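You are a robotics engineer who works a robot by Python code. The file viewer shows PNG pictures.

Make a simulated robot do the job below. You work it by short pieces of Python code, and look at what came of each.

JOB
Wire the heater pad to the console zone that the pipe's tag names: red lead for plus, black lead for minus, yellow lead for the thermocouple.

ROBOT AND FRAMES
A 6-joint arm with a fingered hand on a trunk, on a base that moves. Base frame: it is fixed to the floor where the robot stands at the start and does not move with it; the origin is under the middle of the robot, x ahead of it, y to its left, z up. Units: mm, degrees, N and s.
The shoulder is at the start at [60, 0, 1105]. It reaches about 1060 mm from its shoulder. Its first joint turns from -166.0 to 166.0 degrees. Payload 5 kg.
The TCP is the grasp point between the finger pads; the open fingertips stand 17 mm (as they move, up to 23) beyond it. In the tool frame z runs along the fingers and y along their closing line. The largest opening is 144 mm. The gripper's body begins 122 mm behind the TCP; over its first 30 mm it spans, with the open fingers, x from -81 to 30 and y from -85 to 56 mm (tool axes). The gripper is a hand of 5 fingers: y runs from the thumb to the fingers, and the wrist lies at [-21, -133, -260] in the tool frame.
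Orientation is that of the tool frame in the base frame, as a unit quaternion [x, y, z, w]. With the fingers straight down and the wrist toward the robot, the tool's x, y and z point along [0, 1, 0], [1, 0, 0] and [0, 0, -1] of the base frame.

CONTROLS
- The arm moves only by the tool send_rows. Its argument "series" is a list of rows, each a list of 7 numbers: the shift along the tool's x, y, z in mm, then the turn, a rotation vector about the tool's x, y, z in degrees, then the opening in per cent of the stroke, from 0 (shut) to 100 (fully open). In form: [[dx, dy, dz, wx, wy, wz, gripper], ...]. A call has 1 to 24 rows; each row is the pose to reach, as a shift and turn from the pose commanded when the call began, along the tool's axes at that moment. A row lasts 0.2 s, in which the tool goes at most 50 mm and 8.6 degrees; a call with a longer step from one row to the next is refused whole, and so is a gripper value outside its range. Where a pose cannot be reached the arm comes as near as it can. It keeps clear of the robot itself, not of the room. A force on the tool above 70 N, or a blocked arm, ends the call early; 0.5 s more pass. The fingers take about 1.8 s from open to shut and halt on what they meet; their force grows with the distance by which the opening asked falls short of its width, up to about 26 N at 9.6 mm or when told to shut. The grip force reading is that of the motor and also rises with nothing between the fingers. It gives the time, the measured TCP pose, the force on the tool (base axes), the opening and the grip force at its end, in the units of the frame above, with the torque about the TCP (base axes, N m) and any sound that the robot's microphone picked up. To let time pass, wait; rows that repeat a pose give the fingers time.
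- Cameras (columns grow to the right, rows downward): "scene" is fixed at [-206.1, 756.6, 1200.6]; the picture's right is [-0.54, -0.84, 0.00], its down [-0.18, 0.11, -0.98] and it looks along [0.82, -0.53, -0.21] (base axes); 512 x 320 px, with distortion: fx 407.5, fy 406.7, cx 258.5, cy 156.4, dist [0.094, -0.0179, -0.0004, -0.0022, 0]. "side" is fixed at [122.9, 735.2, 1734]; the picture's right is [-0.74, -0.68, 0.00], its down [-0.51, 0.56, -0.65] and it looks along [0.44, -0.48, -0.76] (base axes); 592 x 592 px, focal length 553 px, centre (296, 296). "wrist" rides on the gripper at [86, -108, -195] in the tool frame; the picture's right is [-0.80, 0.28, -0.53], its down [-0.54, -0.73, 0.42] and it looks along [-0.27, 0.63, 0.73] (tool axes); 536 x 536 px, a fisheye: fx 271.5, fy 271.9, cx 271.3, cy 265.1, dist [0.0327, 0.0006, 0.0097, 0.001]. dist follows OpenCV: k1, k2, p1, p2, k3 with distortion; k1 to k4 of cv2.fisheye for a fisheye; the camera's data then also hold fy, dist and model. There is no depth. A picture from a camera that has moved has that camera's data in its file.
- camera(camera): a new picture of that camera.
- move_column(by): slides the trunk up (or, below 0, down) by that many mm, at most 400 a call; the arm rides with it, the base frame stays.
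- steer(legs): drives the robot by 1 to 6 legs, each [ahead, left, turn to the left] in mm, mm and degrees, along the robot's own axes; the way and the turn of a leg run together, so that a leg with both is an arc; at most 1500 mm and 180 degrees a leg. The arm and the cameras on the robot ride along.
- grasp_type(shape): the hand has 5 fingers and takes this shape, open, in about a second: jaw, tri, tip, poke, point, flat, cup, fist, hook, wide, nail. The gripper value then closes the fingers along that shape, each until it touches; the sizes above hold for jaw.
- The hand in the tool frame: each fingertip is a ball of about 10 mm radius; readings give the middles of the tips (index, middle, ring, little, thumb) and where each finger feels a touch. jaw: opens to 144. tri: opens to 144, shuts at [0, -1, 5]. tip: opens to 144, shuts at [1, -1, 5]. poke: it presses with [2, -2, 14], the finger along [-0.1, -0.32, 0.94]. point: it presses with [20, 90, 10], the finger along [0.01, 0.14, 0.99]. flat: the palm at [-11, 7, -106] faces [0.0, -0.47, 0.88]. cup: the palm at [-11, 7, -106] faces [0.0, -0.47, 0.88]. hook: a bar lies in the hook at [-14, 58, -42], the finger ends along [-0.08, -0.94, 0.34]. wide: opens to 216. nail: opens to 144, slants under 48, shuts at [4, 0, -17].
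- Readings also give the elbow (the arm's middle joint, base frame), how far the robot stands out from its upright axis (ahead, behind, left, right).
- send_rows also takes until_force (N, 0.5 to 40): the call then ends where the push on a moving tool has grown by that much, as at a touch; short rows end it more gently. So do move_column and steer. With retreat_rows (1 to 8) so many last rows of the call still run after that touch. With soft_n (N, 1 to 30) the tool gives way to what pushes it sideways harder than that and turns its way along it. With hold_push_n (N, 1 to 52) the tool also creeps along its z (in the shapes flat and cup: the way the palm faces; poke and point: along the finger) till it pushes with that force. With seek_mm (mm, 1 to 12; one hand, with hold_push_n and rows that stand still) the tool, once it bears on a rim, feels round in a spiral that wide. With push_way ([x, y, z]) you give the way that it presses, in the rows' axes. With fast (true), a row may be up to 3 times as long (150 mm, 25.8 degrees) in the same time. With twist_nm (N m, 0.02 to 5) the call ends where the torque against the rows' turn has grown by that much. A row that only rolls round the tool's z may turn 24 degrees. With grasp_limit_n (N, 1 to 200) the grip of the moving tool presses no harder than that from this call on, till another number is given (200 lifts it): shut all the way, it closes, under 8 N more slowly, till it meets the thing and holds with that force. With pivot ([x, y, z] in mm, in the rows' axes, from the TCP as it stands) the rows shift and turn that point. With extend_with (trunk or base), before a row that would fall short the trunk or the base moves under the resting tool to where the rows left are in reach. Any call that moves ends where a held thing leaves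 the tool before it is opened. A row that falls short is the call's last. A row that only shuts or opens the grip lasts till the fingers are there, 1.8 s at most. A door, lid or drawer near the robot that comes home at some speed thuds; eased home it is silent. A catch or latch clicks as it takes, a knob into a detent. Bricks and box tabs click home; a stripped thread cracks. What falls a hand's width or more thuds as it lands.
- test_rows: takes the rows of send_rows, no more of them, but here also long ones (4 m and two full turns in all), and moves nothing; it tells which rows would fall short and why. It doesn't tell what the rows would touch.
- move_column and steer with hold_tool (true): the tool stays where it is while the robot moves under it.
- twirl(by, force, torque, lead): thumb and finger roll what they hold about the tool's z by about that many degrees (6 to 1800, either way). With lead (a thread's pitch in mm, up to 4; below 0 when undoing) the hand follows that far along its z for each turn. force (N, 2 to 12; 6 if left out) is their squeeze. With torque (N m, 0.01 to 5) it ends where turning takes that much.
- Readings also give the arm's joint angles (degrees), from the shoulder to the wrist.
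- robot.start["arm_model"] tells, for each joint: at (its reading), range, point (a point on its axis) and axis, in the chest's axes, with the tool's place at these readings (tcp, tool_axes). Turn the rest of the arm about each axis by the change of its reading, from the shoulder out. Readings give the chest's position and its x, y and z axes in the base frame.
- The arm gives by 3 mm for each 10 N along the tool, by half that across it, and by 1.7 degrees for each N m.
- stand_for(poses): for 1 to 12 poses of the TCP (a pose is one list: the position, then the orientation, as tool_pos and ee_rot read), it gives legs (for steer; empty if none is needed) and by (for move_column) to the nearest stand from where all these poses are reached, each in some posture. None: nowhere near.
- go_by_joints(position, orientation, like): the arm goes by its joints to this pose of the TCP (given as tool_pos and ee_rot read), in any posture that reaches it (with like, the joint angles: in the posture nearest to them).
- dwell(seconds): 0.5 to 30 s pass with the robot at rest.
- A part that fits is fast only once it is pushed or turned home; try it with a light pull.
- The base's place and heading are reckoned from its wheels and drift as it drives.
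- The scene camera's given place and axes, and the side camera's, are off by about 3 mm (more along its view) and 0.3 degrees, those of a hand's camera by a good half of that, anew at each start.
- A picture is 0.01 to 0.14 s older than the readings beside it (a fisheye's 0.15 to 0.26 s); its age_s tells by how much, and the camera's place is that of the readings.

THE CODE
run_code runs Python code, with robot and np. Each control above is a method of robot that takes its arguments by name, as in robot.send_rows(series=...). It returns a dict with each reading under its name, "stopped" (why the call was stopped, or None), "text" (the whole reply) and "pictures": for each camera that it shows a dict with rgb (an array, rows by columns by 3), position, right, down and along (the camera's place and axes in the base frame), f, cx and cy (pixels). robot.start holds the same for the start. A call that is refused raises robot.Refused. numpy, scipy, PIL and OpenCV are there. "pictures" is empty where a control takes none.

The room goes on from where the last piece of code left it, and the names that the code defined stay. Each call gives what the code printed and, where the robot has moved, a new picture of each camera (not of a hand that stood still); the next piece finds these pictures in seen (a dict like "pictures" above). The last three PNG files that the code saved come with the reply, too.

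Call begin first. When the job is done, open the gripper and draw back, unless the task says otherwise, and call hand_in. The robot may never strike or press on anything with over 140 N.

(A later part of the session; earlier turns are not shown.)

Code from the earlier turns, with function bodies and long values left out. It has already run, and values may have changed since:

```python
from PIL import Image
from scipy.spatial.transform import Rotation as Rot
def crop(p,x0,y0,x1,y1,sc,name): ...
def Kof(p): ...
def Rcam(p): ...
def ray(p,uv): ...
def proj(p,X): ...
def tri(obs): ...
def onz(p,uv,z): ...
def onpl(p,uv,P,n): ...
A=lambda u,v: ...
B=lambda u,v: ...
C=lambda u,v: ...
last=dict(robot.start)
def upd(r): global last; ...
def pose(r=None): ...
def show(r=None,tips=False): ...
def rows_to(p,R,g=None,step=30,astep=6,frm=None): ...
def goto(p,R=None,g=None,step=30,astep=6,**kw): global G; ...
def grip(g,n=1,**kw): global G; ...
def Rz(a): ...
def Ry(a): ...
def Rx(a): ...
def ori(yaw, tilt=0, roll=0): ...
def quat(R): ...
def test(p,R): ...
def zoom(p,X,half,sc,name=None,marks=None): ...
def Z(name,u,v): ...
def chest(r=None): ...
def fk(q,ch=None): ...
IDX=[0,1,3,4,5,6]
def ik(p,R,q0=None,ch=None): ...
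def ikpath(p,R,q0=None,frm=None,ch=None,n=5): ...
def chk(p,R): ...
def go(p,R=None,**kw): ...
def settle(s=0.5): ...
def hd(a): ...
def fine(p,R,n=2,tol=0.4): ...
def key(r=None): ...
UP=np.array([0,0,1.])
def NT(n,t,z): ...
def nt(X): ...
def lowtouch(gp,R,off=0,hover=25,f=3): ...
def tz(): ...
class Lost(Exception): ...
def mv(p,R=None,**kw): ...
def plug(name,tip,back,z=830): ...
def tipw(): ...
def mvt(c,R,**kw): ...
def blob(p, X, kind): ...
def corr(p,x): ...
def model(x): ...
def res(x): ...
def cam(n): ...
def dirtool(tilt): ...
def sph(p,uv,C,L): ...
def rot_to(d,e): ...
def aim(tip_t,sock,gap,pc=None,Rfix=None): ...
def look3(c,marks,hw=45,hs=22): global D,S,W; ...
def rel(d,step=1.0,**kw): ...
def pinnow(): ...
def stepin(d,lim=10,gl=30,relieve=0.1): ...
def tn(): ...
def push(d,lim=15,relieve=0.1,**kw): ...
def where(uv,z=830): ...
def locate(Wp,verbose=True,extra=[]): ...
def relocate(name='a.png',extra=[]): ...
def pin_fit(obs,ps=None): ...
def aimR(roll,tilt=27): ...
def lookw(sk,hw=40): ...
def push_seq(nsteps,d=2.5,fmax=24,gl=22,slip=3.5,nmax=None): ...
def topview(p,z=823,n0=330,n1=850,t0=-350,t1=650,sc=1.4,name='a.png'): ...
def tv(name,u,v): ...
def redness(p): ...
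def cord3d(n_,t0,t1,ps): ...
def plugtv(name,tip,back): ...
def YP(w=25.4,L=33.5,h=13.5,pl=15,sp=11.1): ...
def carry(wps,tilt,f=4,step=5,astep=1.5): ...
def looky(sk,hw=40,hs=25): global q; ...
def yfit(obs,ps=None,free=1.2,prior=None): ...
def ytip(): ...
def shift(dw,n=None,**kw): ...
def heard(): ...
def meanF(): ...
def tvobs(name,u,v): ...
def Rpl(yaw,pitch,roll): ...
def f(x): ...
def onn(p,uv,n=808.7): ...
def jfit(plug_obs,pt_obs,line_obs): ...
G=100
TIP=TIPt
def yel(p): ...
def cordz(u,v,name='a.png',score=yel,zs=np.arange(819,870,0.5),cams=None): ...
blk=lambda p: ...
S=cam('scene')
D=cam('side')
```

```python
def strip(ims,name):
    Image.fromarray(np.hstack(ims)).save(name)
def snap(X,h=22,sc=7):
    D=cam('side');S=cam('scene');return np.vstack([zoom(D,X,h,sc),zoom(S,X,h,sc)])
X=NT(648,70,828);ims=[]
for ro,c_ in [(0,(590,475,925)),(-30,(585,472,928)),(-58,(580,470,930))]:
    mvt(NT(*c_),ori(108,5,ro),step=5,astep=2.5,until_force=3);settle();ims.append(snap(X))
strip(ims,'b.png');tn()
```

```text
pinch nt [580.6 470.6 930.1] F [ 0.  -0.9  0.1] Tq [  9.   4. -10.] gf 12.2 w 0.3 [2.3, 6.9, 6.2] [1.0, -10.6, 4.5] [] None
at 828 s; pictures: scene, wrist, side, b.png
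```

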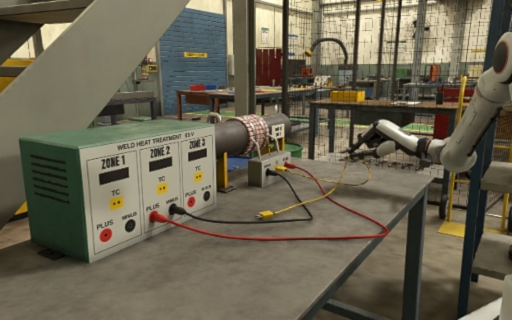

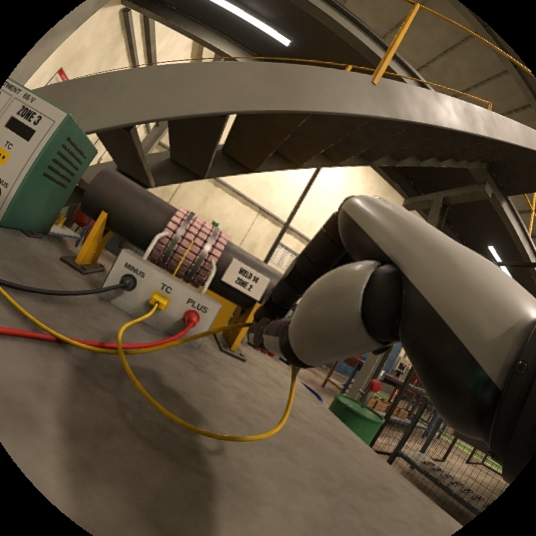

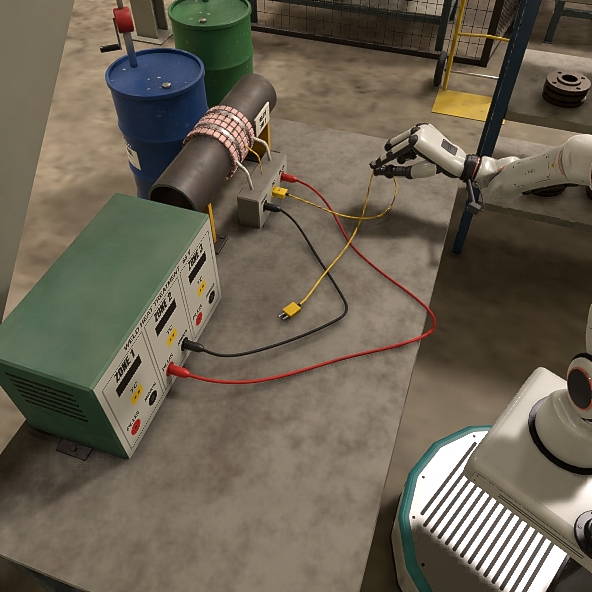

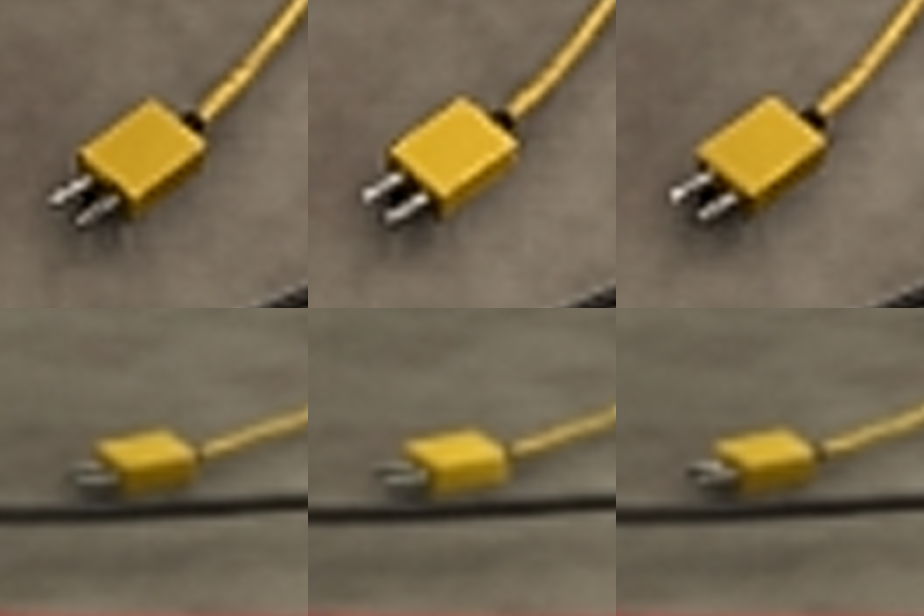

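```python
mvt(NT(600,490,900),ori(108,5,0),step=6,astep=4,until_force=3)
mvt(NT(635,520,860),ori(112,5,0),step=5,astep=2,until_force=3)
mvt(NT(635,520,838),ori(112,5,0),step=3,until_force=3)
grip(14,2);rel(50*UP,step=8)
grip(24,1)
mvt(NT(630,300,920),ori(100,5,0),step=25)
mvt(NT(640,140,885),ori(93,0,0),step=20);settle()
W=cam('wrist');S=cam('scene');D=cam('side')
topview(W,833,600,710,30,140,8,'a.png')
print(nt(where((290,312),830)))
```

```text
[651.8  62.5 830. ]
at 846 s; pictures: scene, wrist, side, a.png
```

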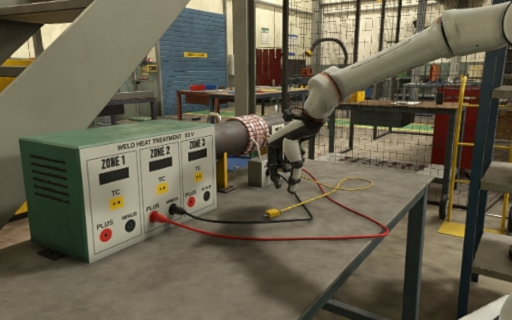

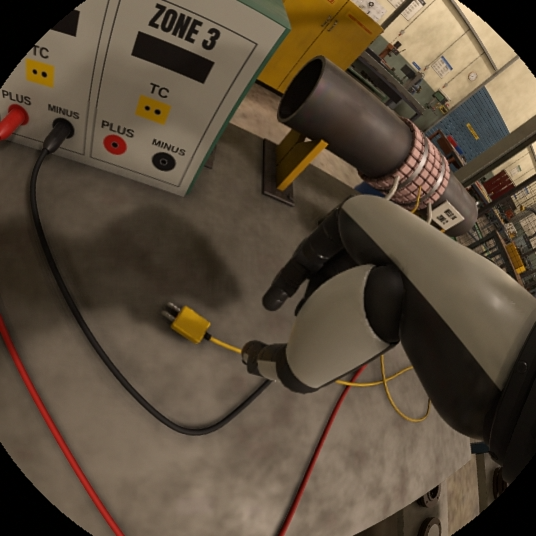

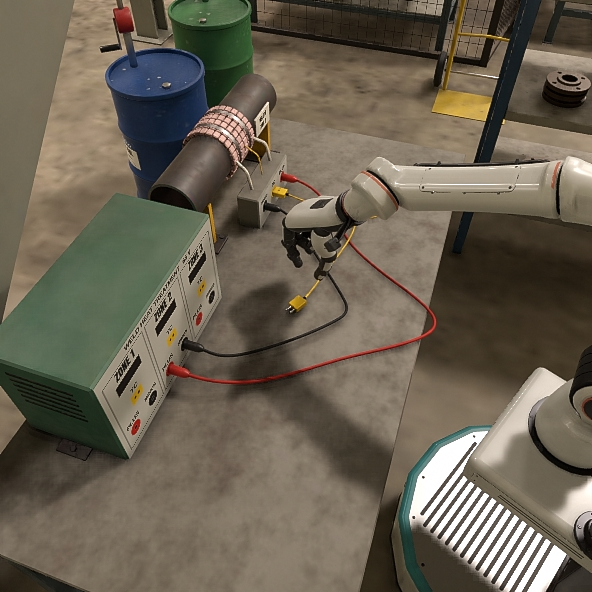

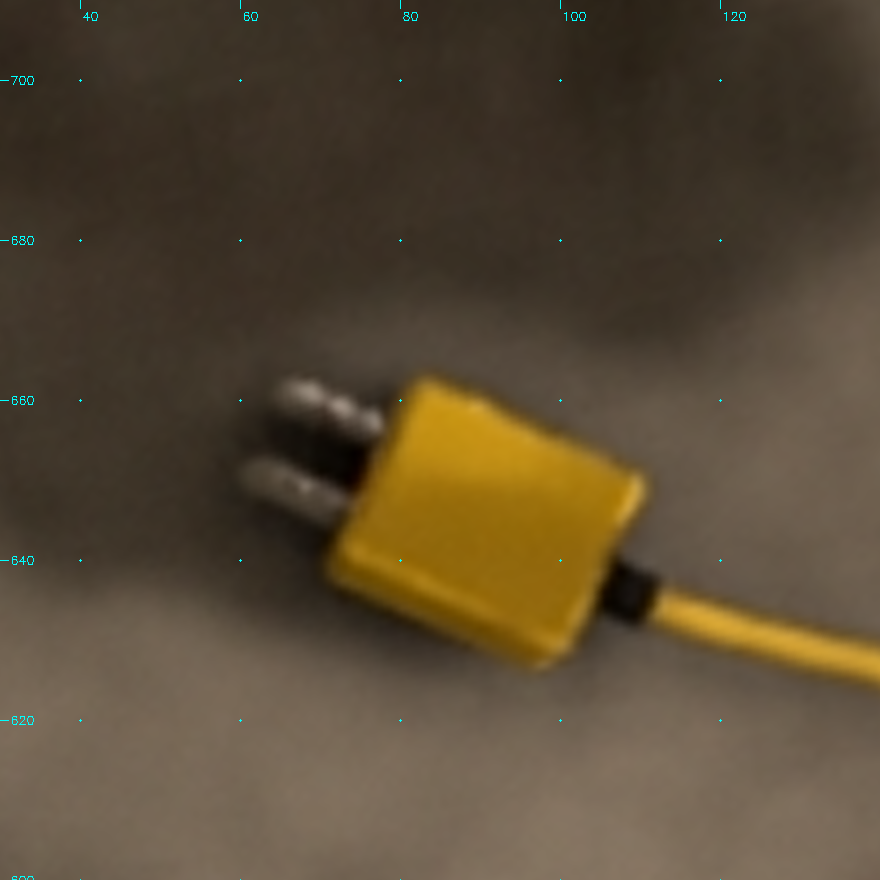

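```python
cp,cR=chest();print(cp[2],last['joint angles'])
def simpath(path,dz,n=6):
    ch=(cp+dz*UP,cR);q_=np.array(last['joint angles'],float)
    p0,R0=pose();q_,e=ikpath(p0,R0,q0=q_,ch=ch,n=4)
    for (yaw,tl,ro),c in path:
        R_=ori(yaw,tl,ro);mn=999;E=0;p0,R0=fk(q_,ch)[:2];w=Rot.from_matrix(R0.T@R_).as_rotvec();p1=NT(*c)-R_@TIP
        for i in range(1,n+1):
            q_,e=ik(p0+(p1-p0)*i/n,R0@Rot.from_rotvec(w*i/n).as_matrix(),q_,ch);mn=min(mn,abs(q_[5]));E=max(E,e)
        print('   ',(yaw,tl,ro),c,np.round(q_[IDX]),'minq5',round(mn),'err',round(E,1),'wrist',np.round(nt(fk(q_,ch)[2][5])))
path=[((88,-25,0),(646,91,870)),((88,-50,0),(646,91,833)),((88,-50,0),(646,91,875)),((88,0,0),(646,100,885)),((60,30,0),(640,110,885)),((15,55,0),(640,110,880)),((15,55,0),(625,110,836))]
for dz in (0,-100):
    print(dz);simpath(path,dz)
```

```text
917.1 [-12.1, 4.4, 0.0, 107.2, -19.8, 37.2, 6.2]
0
    (88, -25, 0) (646, 91, 870) [-32.  14. 100. -66.  64.  34.] minq5 40 err 0.0 wrist [ 566.  -50. 1120.]
    (88, -50, 0) (646, 91, 833) [-40.  29.  93. -89.  86.  29.] minq5 68 err 0.0 wrist [ 608. -137. 1020.]
    (88, -50, 0) (646, 91, 875) [-40.  26.  91. -89.  88.  24.] minq5 86 err 0.0 wrist [ 608. -137. 1062.]
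    (88, 0, 0) (646, 100, 885) [-19.   4. 107. -32.  41.  25.] minq5 41 err 0.0 wrist [ 517.   62. 1150.]
    (60, 30, 0) (640, 110, 885) [-13.  -4. 124. -31.  19.  71.] minq5 19 err 0.0 wrist [ 439.   93. 1104.]
    (15, 55, 0) (640, 110, 880) [ -36.    3.  129. -100.   62.  172.] minq5 19 err 9.1 wrist [ 437.  -57. 1024.]
    (15, 55, 0) (625, 110, 836) [-36.   5. 130. -98.  62. 172.] minq5 62 err 30.3 wrist [ 434.  -60. 1002.]
-100
    (88, -25, 0) (646, 91, 870) [-32.  11.  90. -64.  75.  19.] minq5 56 err 0.0 wrist [ 566.  -50. 1120.]
    (88, -50, 0) (646, 91, 833) [-40.  23.  87. -89.  93.  16.] minq5 78 err 0.0 wrist [ 608. -137. 1020.]
    (88, -50, 0) (646, 91, 875) [-40.  22.  83. -90.  96.   9.] minq5 93 err 0.0 wrist [ 608. -137. 1062.]
    (88, 0, 0) (646, 100, 885) [-19.   2.  96. -32.  56.  13.] minq5 56 err 0.0 wrist [ 517.   62. 1150.]
    (60, 30, 0) (640, 110, 885) [-13.  -9. 114. -23.  35.  54.] minq5 35 err 0.0 wrist [ 439.   93. 1104.]
    (15, 55, 0) (640, 110, 880) [-36.  -6. 124. -92.  65. 156.] minq5 32 err 0.0 wrist [ 432.  -55. 1014.]
    (15, 55, 0) (625, 110, 836) [-36.  -5. 129. -96.  63. 165.] minq5 63 err 0.0 wrist [417. -55. 970.]
at 846 s; pictures: none, as the robot has not moved
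```

```python
rel(110*UP,step=25);upd(robot.move_column(by=-100));print(last['stopped'],chest()[0])
H0=88.5
fr=NT(652.7,76.9,830)
gp=fr-15*hd(H0)
R=ori(H0,-3,0)
lowtouch(gp,R,hover=22,f=3);F=meanF();print(F);tn()
look3(gp,[],40,25)
```

```text
None [  1.3  -0.3 819.6]
STOPPED stopped in row 10: the force on the tool changed by as much as was asked; the commanded pose now lies on the row's line, as far along as the tool got
t 855.2 pos [629.5, 175.0, 838.1] F [-0.5, -0.1, 0.3] T [-0.04, -0.06, -0.01] w 34.5 gf 0.1 tips [0.9, 26.8, 6.5] [0.2, -28.1, 3.9] touch [[3.9, 28.4, 18.5], None, None, None, None] stop stopped in row 10: the force on the tool changed by as much as was asked; the commanded pose now lies on the row's line, as far along as the tool got 
touch z [np.float64(819.4), None, None, None, None]
[0.1 0.2 0.2]
pinch nt [647.7  90.5 833.1] F [ 0.7  0.5 -0.3] Tq [-41.  -7.  30.] gf 0.0 w 34.5 [0.9, 26.8, 6.5] [0.2, -28.1, 3.9] [] None
a.png origin 221 283 scale 11
b.png origin 247 187 scale 18
c.png origin 272 278 scale 18
at 856 s; pictures: scene, wrist, side, a.png, b.png, c.png
```

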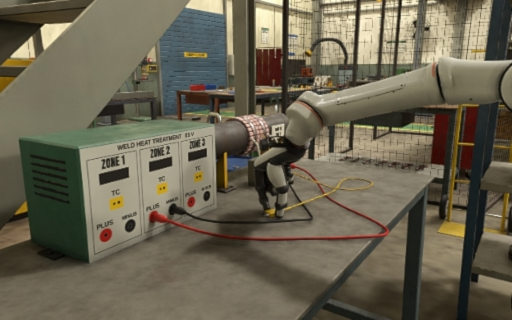

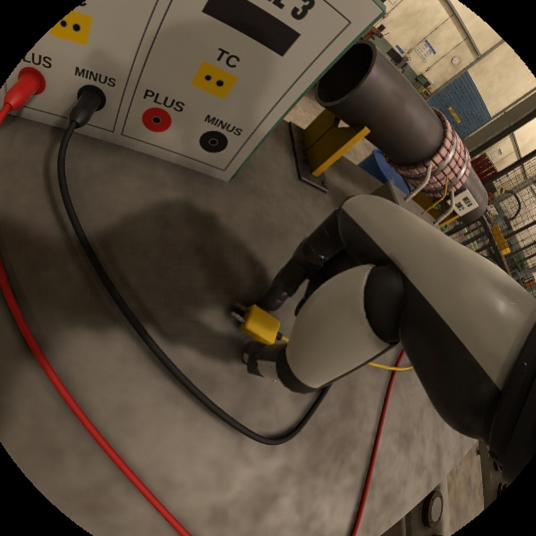

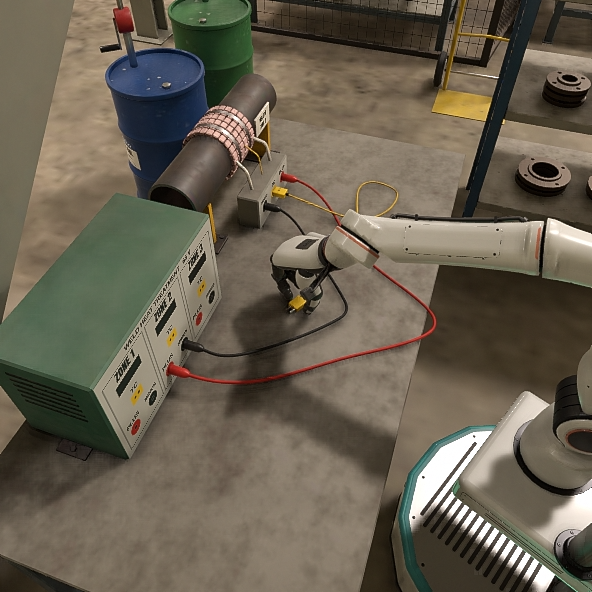

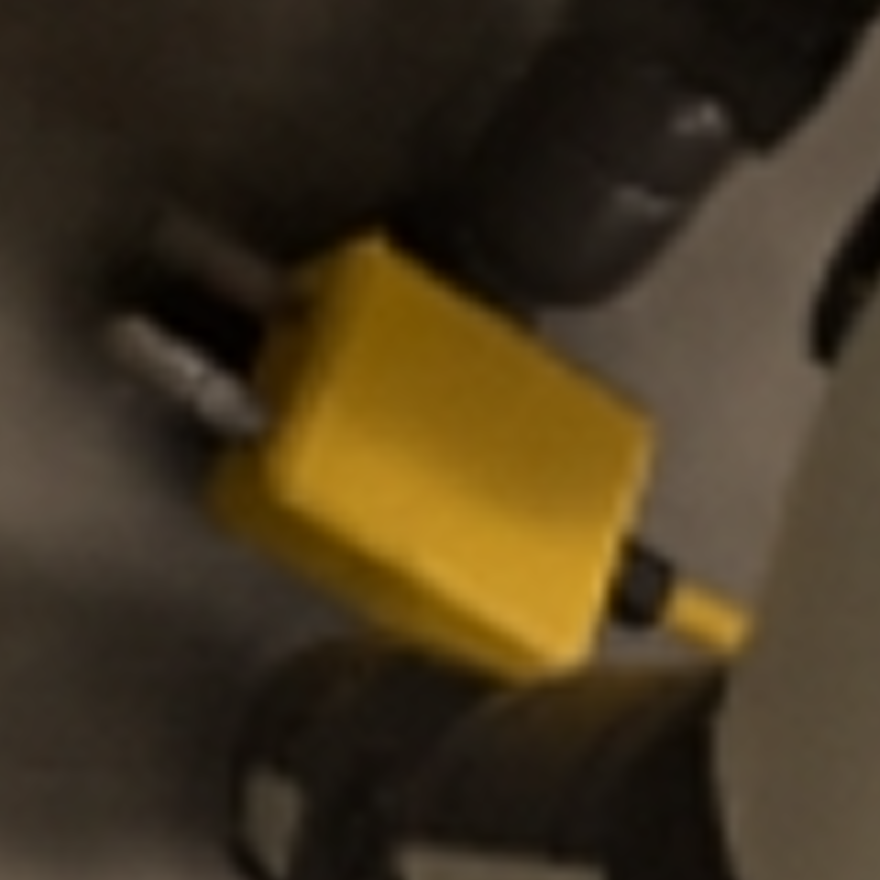

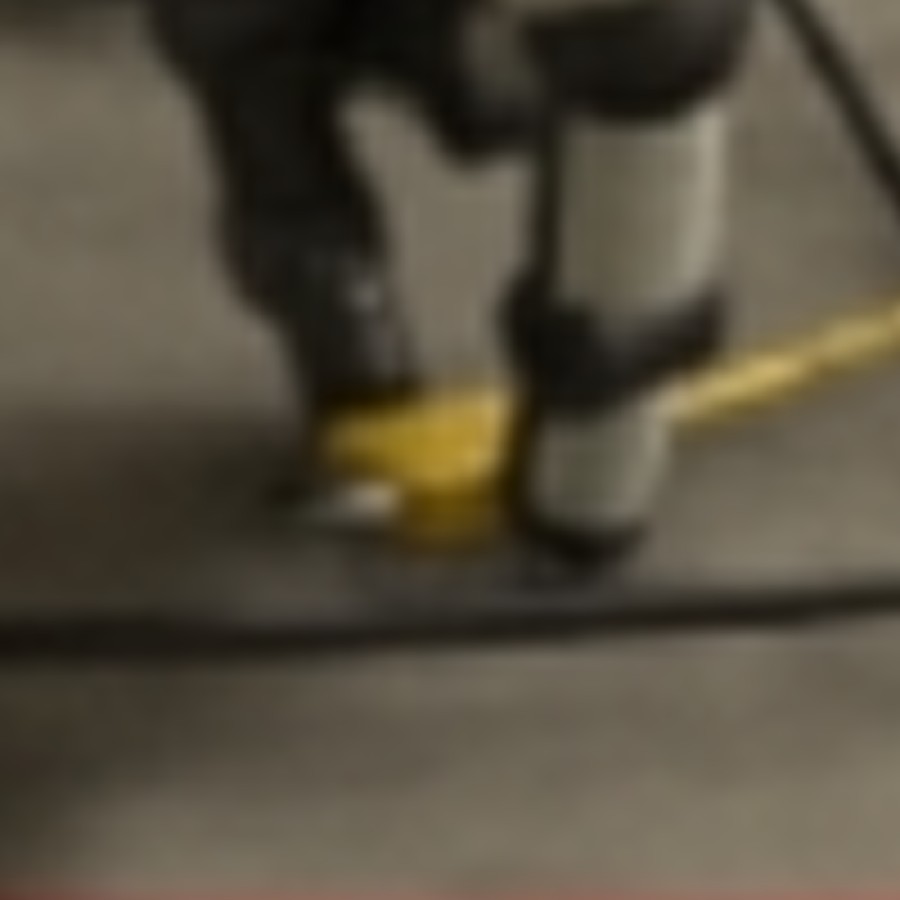

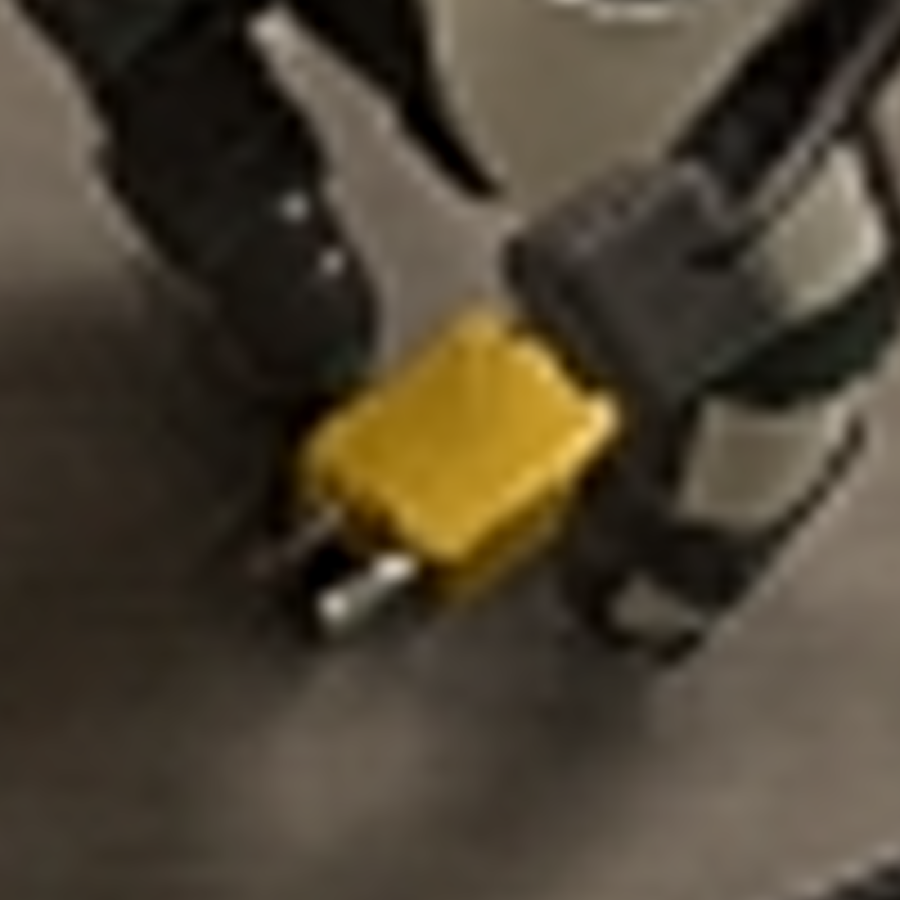

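```python
c=tipw();R=ori(H0,-2,-2);mvt(c+0.5*UP,R,astep=1)
F=meanF()
for i in range(6):
    if F[2]<3: shift(-0.6*UP);F=meanF();print(F,last['touch'])
tn();tz()
grip(0,3,grasp_limit_n=9);key();tz()
c0=tipw()
def rot_about(R1,c1,n,**kw):
    # rows from the present commanded pose: turn about the pinch point
    a,b=pose();p0=a+b@TIP;w=Rot.from_matrix(b.T@R1).as_rotvec();rows=[]
    for i in range(1,n+1):
        Ri=b@Rot.from_rotvec(w*i/n).as_matrix();pi=p0+(np.array(c1)-p0)*i/n-Ri@TIP
        rows.append([float(x) for x in b.T@(pi-a)]+[float(x) for x in np.degrees(w*i/n)]+[float(G)])
    return upd(robot.send_rows(series=rows,**kw))
shift(3.5*UP,n=3);key()
rot_about(ori(H0,-30,-1),tipw()+0.5*UP,12,until_force=6);key();tn()
look3(tipw(),[],40,25)
```

```text
[ 0.2 -0.2  5. ] [None, None, None, None, [4.9, -33.2, 18.6]]
pinch nt [646.3  90.8 833.5] F [0.5 0.  4.7] Tq [ 106. -118.   30.] gf 0.1 w 34.0 [0.9, 26.8, 6.5] [0.2, -28.1, 3.9] [] None
touch world [array([596.7, 179.4, 819. ])]
t 860.2 pos [628.7, 174.5, 838.5] F [-2.0, 0.1, 4.3] T [-0.01, 0.18, -0.03] w 19.2 gf 9.2 tips [1.5, 18.2, 6.0] [0.2, -22.0, 3.1] touch [[0.1, 10.7, 5.7], None, None, None, [2.5, -18.3, 9.0]] stop None 
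touch world [array([639.6, 174.1, 833.1]), array([610.8, 177.2, 828.9])]
t 861.3 pos [629.1, 174.9, 840.7] F [-0.8, -0.5, 0.4] T [0.0, 0.0, 0.0] w 18.7 gf 9.5 tips [1.5, 18.2, 6.0] [0.2, -22.0, 3.1] touch [[-0.3, 11.7, 5.1], None, None, None, [-0.2, -13.1, 5.0]] stop None 
t 864.2 pos [629.2, 178.4, 842.9] F [-1.1, -0.3, 1.8] T [0.04, 0.02, -0.01] w 18.7 gf 8.9 tips [1.5, 18.2, 6.0] [0.2, -22.0, 3.1] touch [[-0.1, 10.7, 6.6], None, None, None, [-0.1, -14.2, 5.1]] stop None 
pinch nt [646.8  89.2 838.1] F [-1.1 -0.2  1.8] Tq [ 45.  -2. -10.] gf 8.9 w 18.7 [1.5, 18.2, 6.0] [0.2, -22.0, 3.1] [] None
a.png origin 223 283 scale 11
b.png origin 246 184 scale 18
c.png origin 271 276 scale 18
at 864 s; pictures: scene, wrist, side, a.png, b.png, c.png
```

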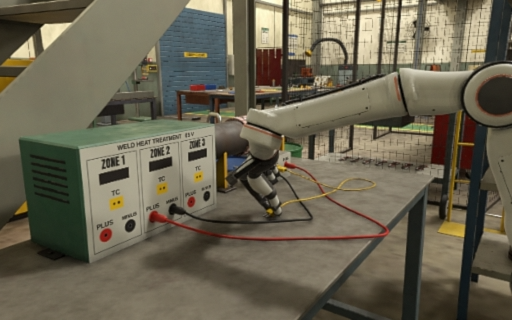

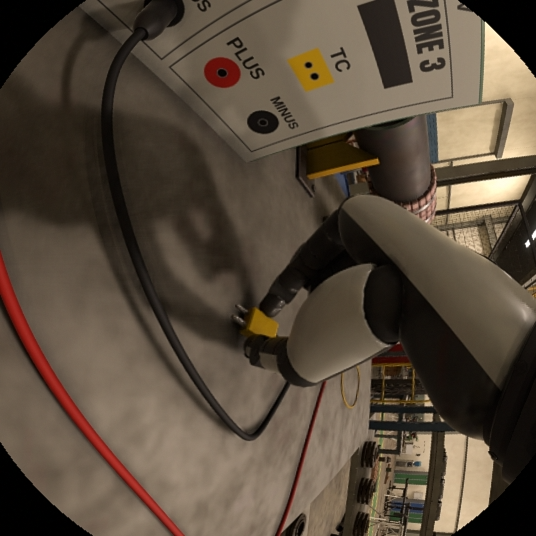

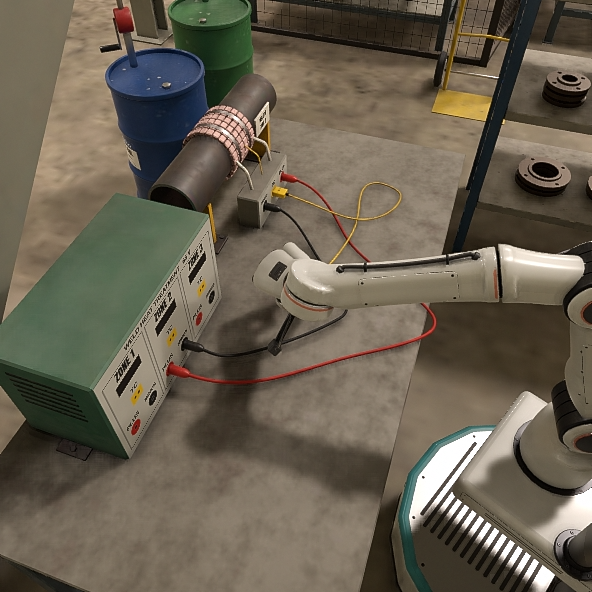

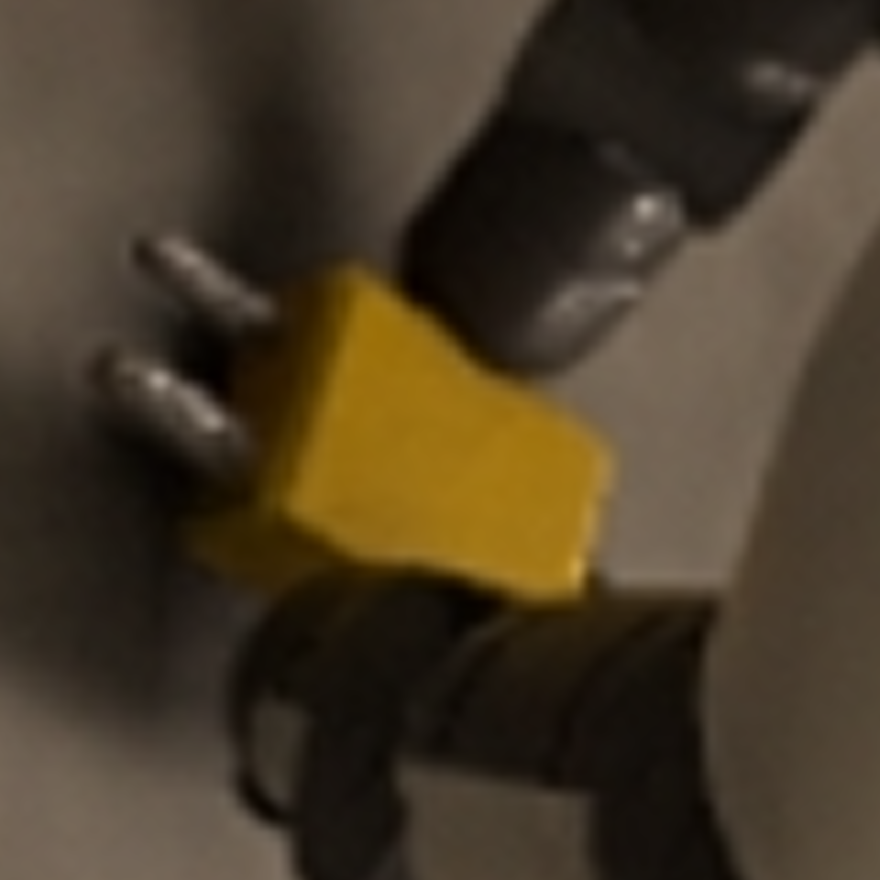

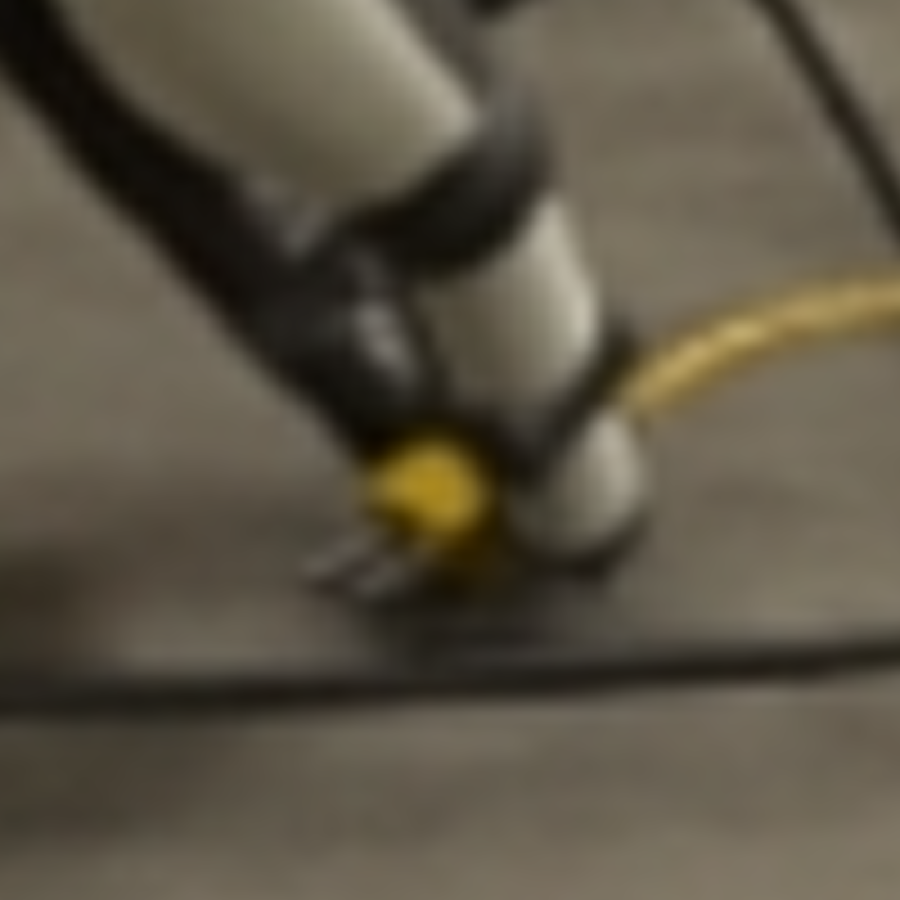

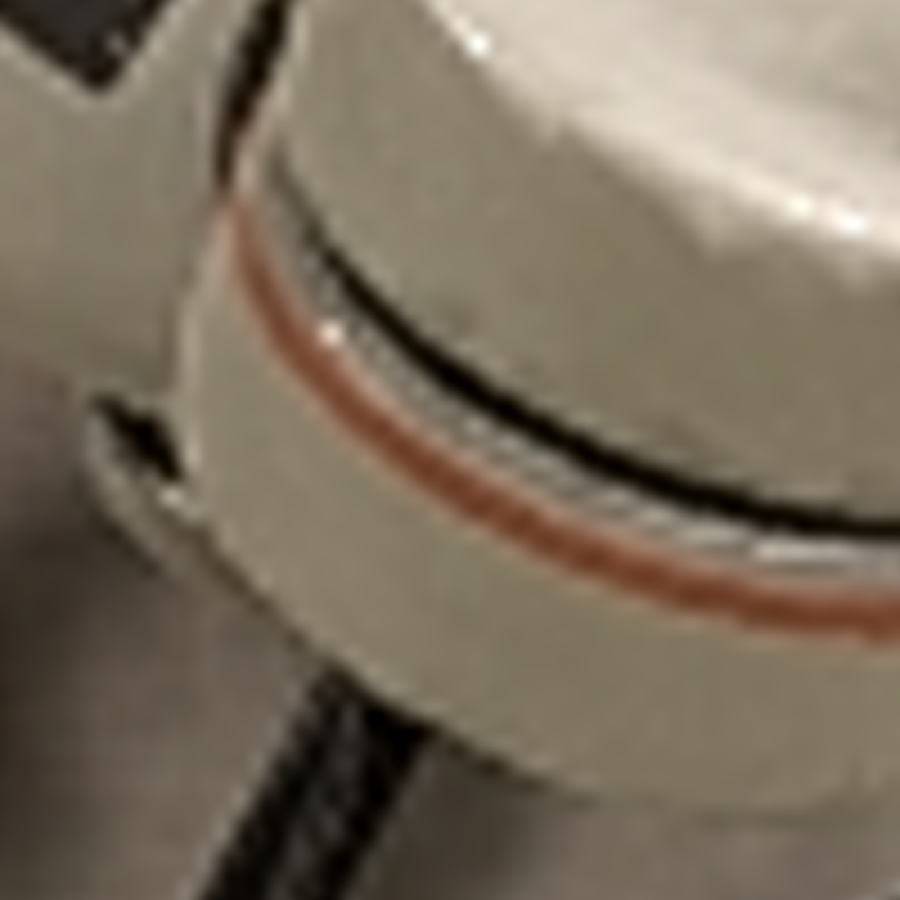

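```python
rot_about(ori(H0,-56,0),tipw()-1.0*UP,14,until_force=6);key();tn()
for i in range(5):
    shift(-0.8*UP,n=1);F=np.array(last['wrist_force']);print(np.round(nt(F),1),round(tipw()[2],1),last['touch'])
    if F[2]>4.5 or tipw()[2]<833.5: break
look3(tipw(),[],40,25)
```

```text
t 867.5 pos [630.7, 178.7, 838.3] F [-0.1, 0.1, 2.7] T [0.03, -0.06, 0.05] w 18.5 gf 9.1 tips [1.4, 17.9, 5.9] [-0.7, -19.9, 4.7] touch [[0.7, 14.1, 6.4], None, None, None, [0.4, -11.5, 4.6]] stop None 
pinch nt [647.4  91.2 835. ] F [-0.1 -0.1  2.7] Tq [ 4. 67. 50.] gf 9.1 w 18.5 [1.4, 17.9, 5.9] [-0.7, -19.9, 4.7] [] None
[-0.8  0.4  2.7] 834.8 [[0.7, 13.3, 5.1], None, None, None, [-0.1, -10.3, 4.1]]
[-1.1  0.2  3.1] 834.6 [[1.3, 14.2, 4.7], None, None, None, [-0.9, -10.7, 4.3]]
[-0.6  1.6  3.9] 834.2 [[0.6, 14.0, 5.8], None, None, None, [-0.2, -10.7, 3.8]]
[-0.3  1.4  3.8] 833.8 [[0.8, 14.1, 6.6], None, None, None, [-0.5, -11.0, 4.0]]
[ 0.2 -0.4  0. ] 831.4 [[1.1, 12.7, 4.9], None, None, None, [-0.7, -12.2, 4.3]]
a.png origin 222 283 scale 11
b.png origin 246 186 scale 18
c.png origin 272 278 scale 18
at 870 s; pictures: scene, wrist, side, a.png, b.png, c.png
```

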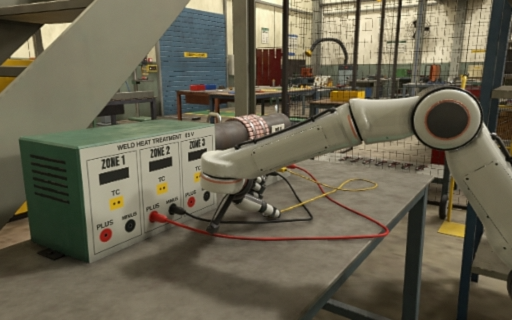

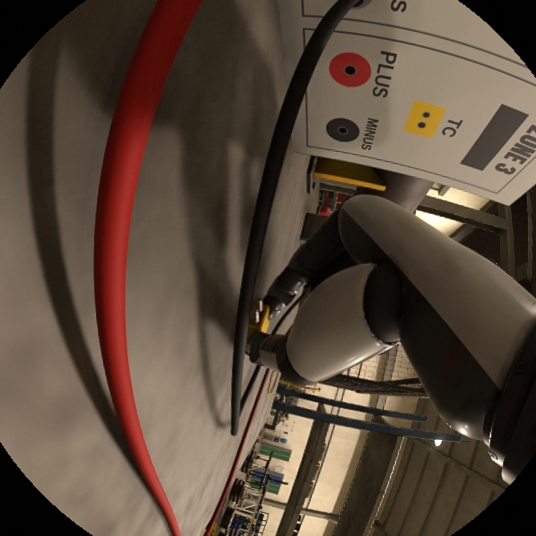

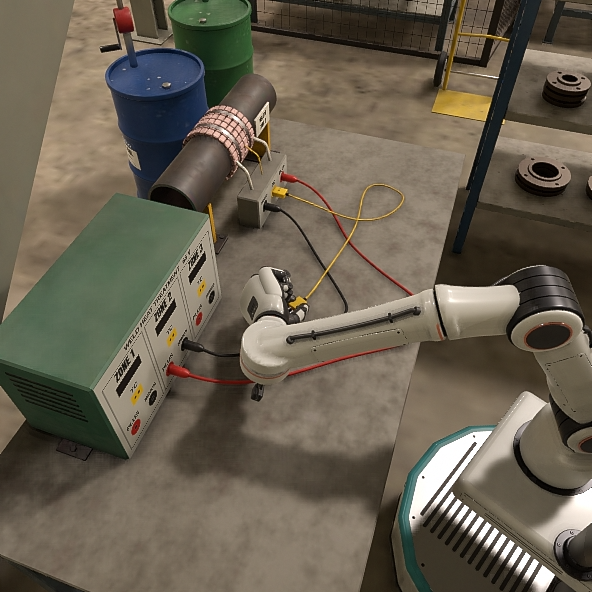

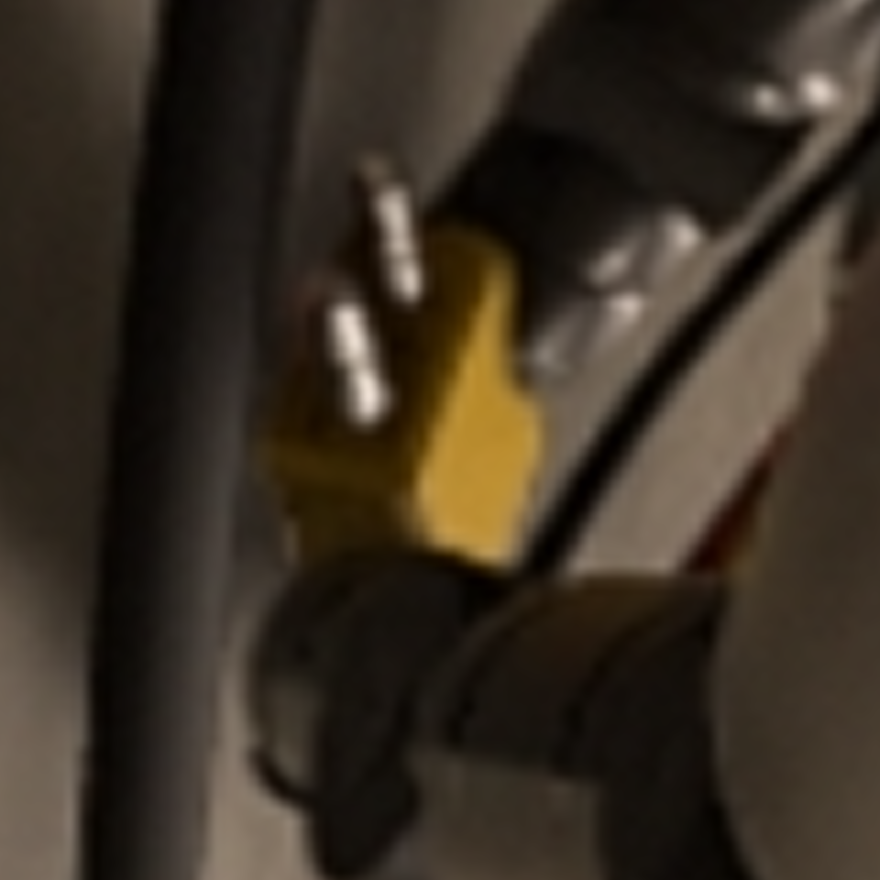

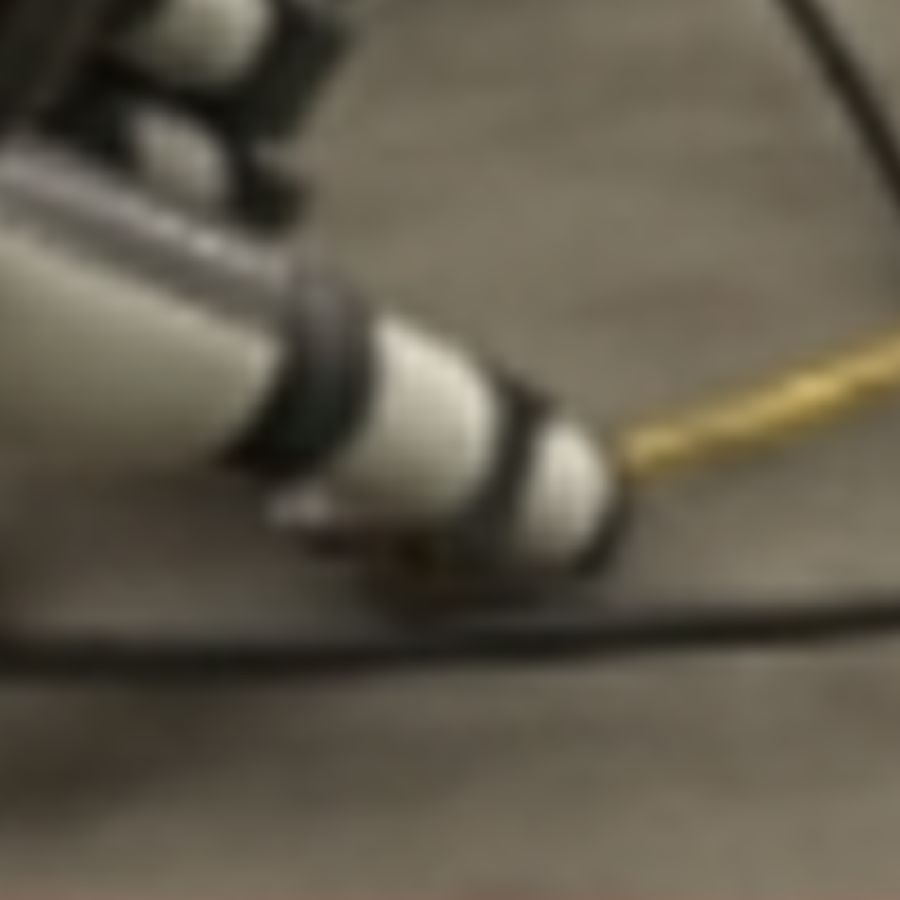

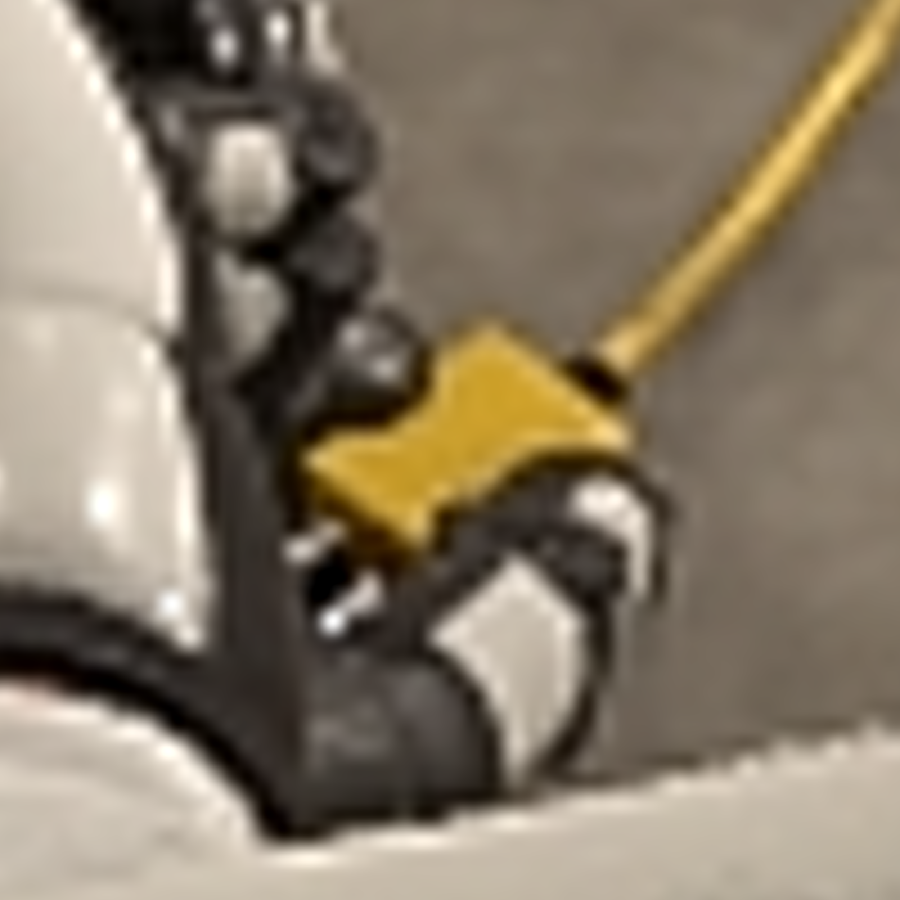

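```python
grip(21,2);key()
shift(-4*UP,n=8,until_force=2.5);F=meanF();print(F,tipw()[2]);tz()
for i in range(3):
    if F[2]<1.5: shift(-0.5*UP);F=meanF();print(F,tipw()[2])
grip(0,3,grasp_limit_n=12);key();tz()
shift(12*UP,n=6);key()
rot_about(ori(H0,-10,0),NT(646,100,872),14,until_force=4);key()
rot_about(ori(62,25,0),NT(640,112,878),12,until_force=4);key()
rot_about(ori(25,45,0),NT(640,118,876),12,until_force=4);key();tn()
look3(tipw(),[],45,30)
```

```text
t 875.5 pos [630.2, 179.7, 834.1] F [0.7, -0.1, 0.3] T [0.01, -0.02, 0.02] w 31.7 gf 0.0 tips [0.5, 25.6, 6.1] [-0.7, -26.2, 3.3] touch None stop None 
[0.  0.4 2.1] 829.6124257899489
touch world [array([600. , 169.5, 819.9])]
t 879.4 pos [628.9, 180.8, 834.1] F [-0.3, 0.5, 3.1] T [-0.02, -0.06, 0.03] w 20.1 gf 12.2 tips [0.6, 21.1, 6.0] [0.7, -19.6, 4.1] touch [[1.2, 16.1, 8.1], None, None, None, [-0.1, -10.9, 4.3]] stop None 
touch world [array([644.8, 174.3, 828.6]), array([617.9, 177.5, 831.8])]
t 881.1 pos [629.5, 179.5, 845.0] F [0.1, 0.5, 0.3] T [0.02, 0.03, 0.01] w 19.8 gf 5.6 tips [0.6, 21.1, 6.0] [0.1, -21.1, 5.0] touch [[1.2, 13.0, 6.4], None, None, None, [0.6, -11.9, 4.2]] stop None 
t 884.5 pos [632.8, 167.8, 878.8] F [0.4, 0.0, -0.5] T [-0.02, 0.0, 0.01] w 21.5 gf 5.9 tips [-0.2, 21.6, 6.1] [1.1, -21.0, 4.5] touch [[0.0, 13.4, 5.2], None, None, None, [-0.6, -11.3, 3.7]] stop None 
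t 887.3 pos [631.6, 148.5, 879.9] F [0.0, -0.5, -0.2] T [-0.01, -0.01, -0.01] w 22.1 gf 5.5 tips [0.5, 21.0, 5.3] [1.1, -21.0, 4.5] touch [[-0.1, 13.8, 4.8], None, None, None, [0.0, -11.5, 4.2]] stop None 
t 890.2 pos [629.5, 144.2, 881.6] F [0.5, 0.3, -0.1] T [-0.04, 0.0, 0.01] w 21.8 gf 5.1 tips [1.2, 20.8, 5.2] [1.1, -21.0, 4.5] touch [[-0.4, 12.9, 5.7], None, None, None, [0.2, -11.4, 3.6]] stop None 
pinch nt [638.8 118.2 878.1] F [ 0.6 -0.1 -0.1] Tq [-37. -16.  10.] gf 5.1 w 21.8 [1.2, 20.8, 5.2] [1.1, -21.0, 4.5] [] None
a.png origin 217 279 scale 10
b.png origin 250 162 scale 15
c.png origin 275 249 scale 15
at 890 s; pictures: scene, wrist, side, a.png, b.png, c.png
```

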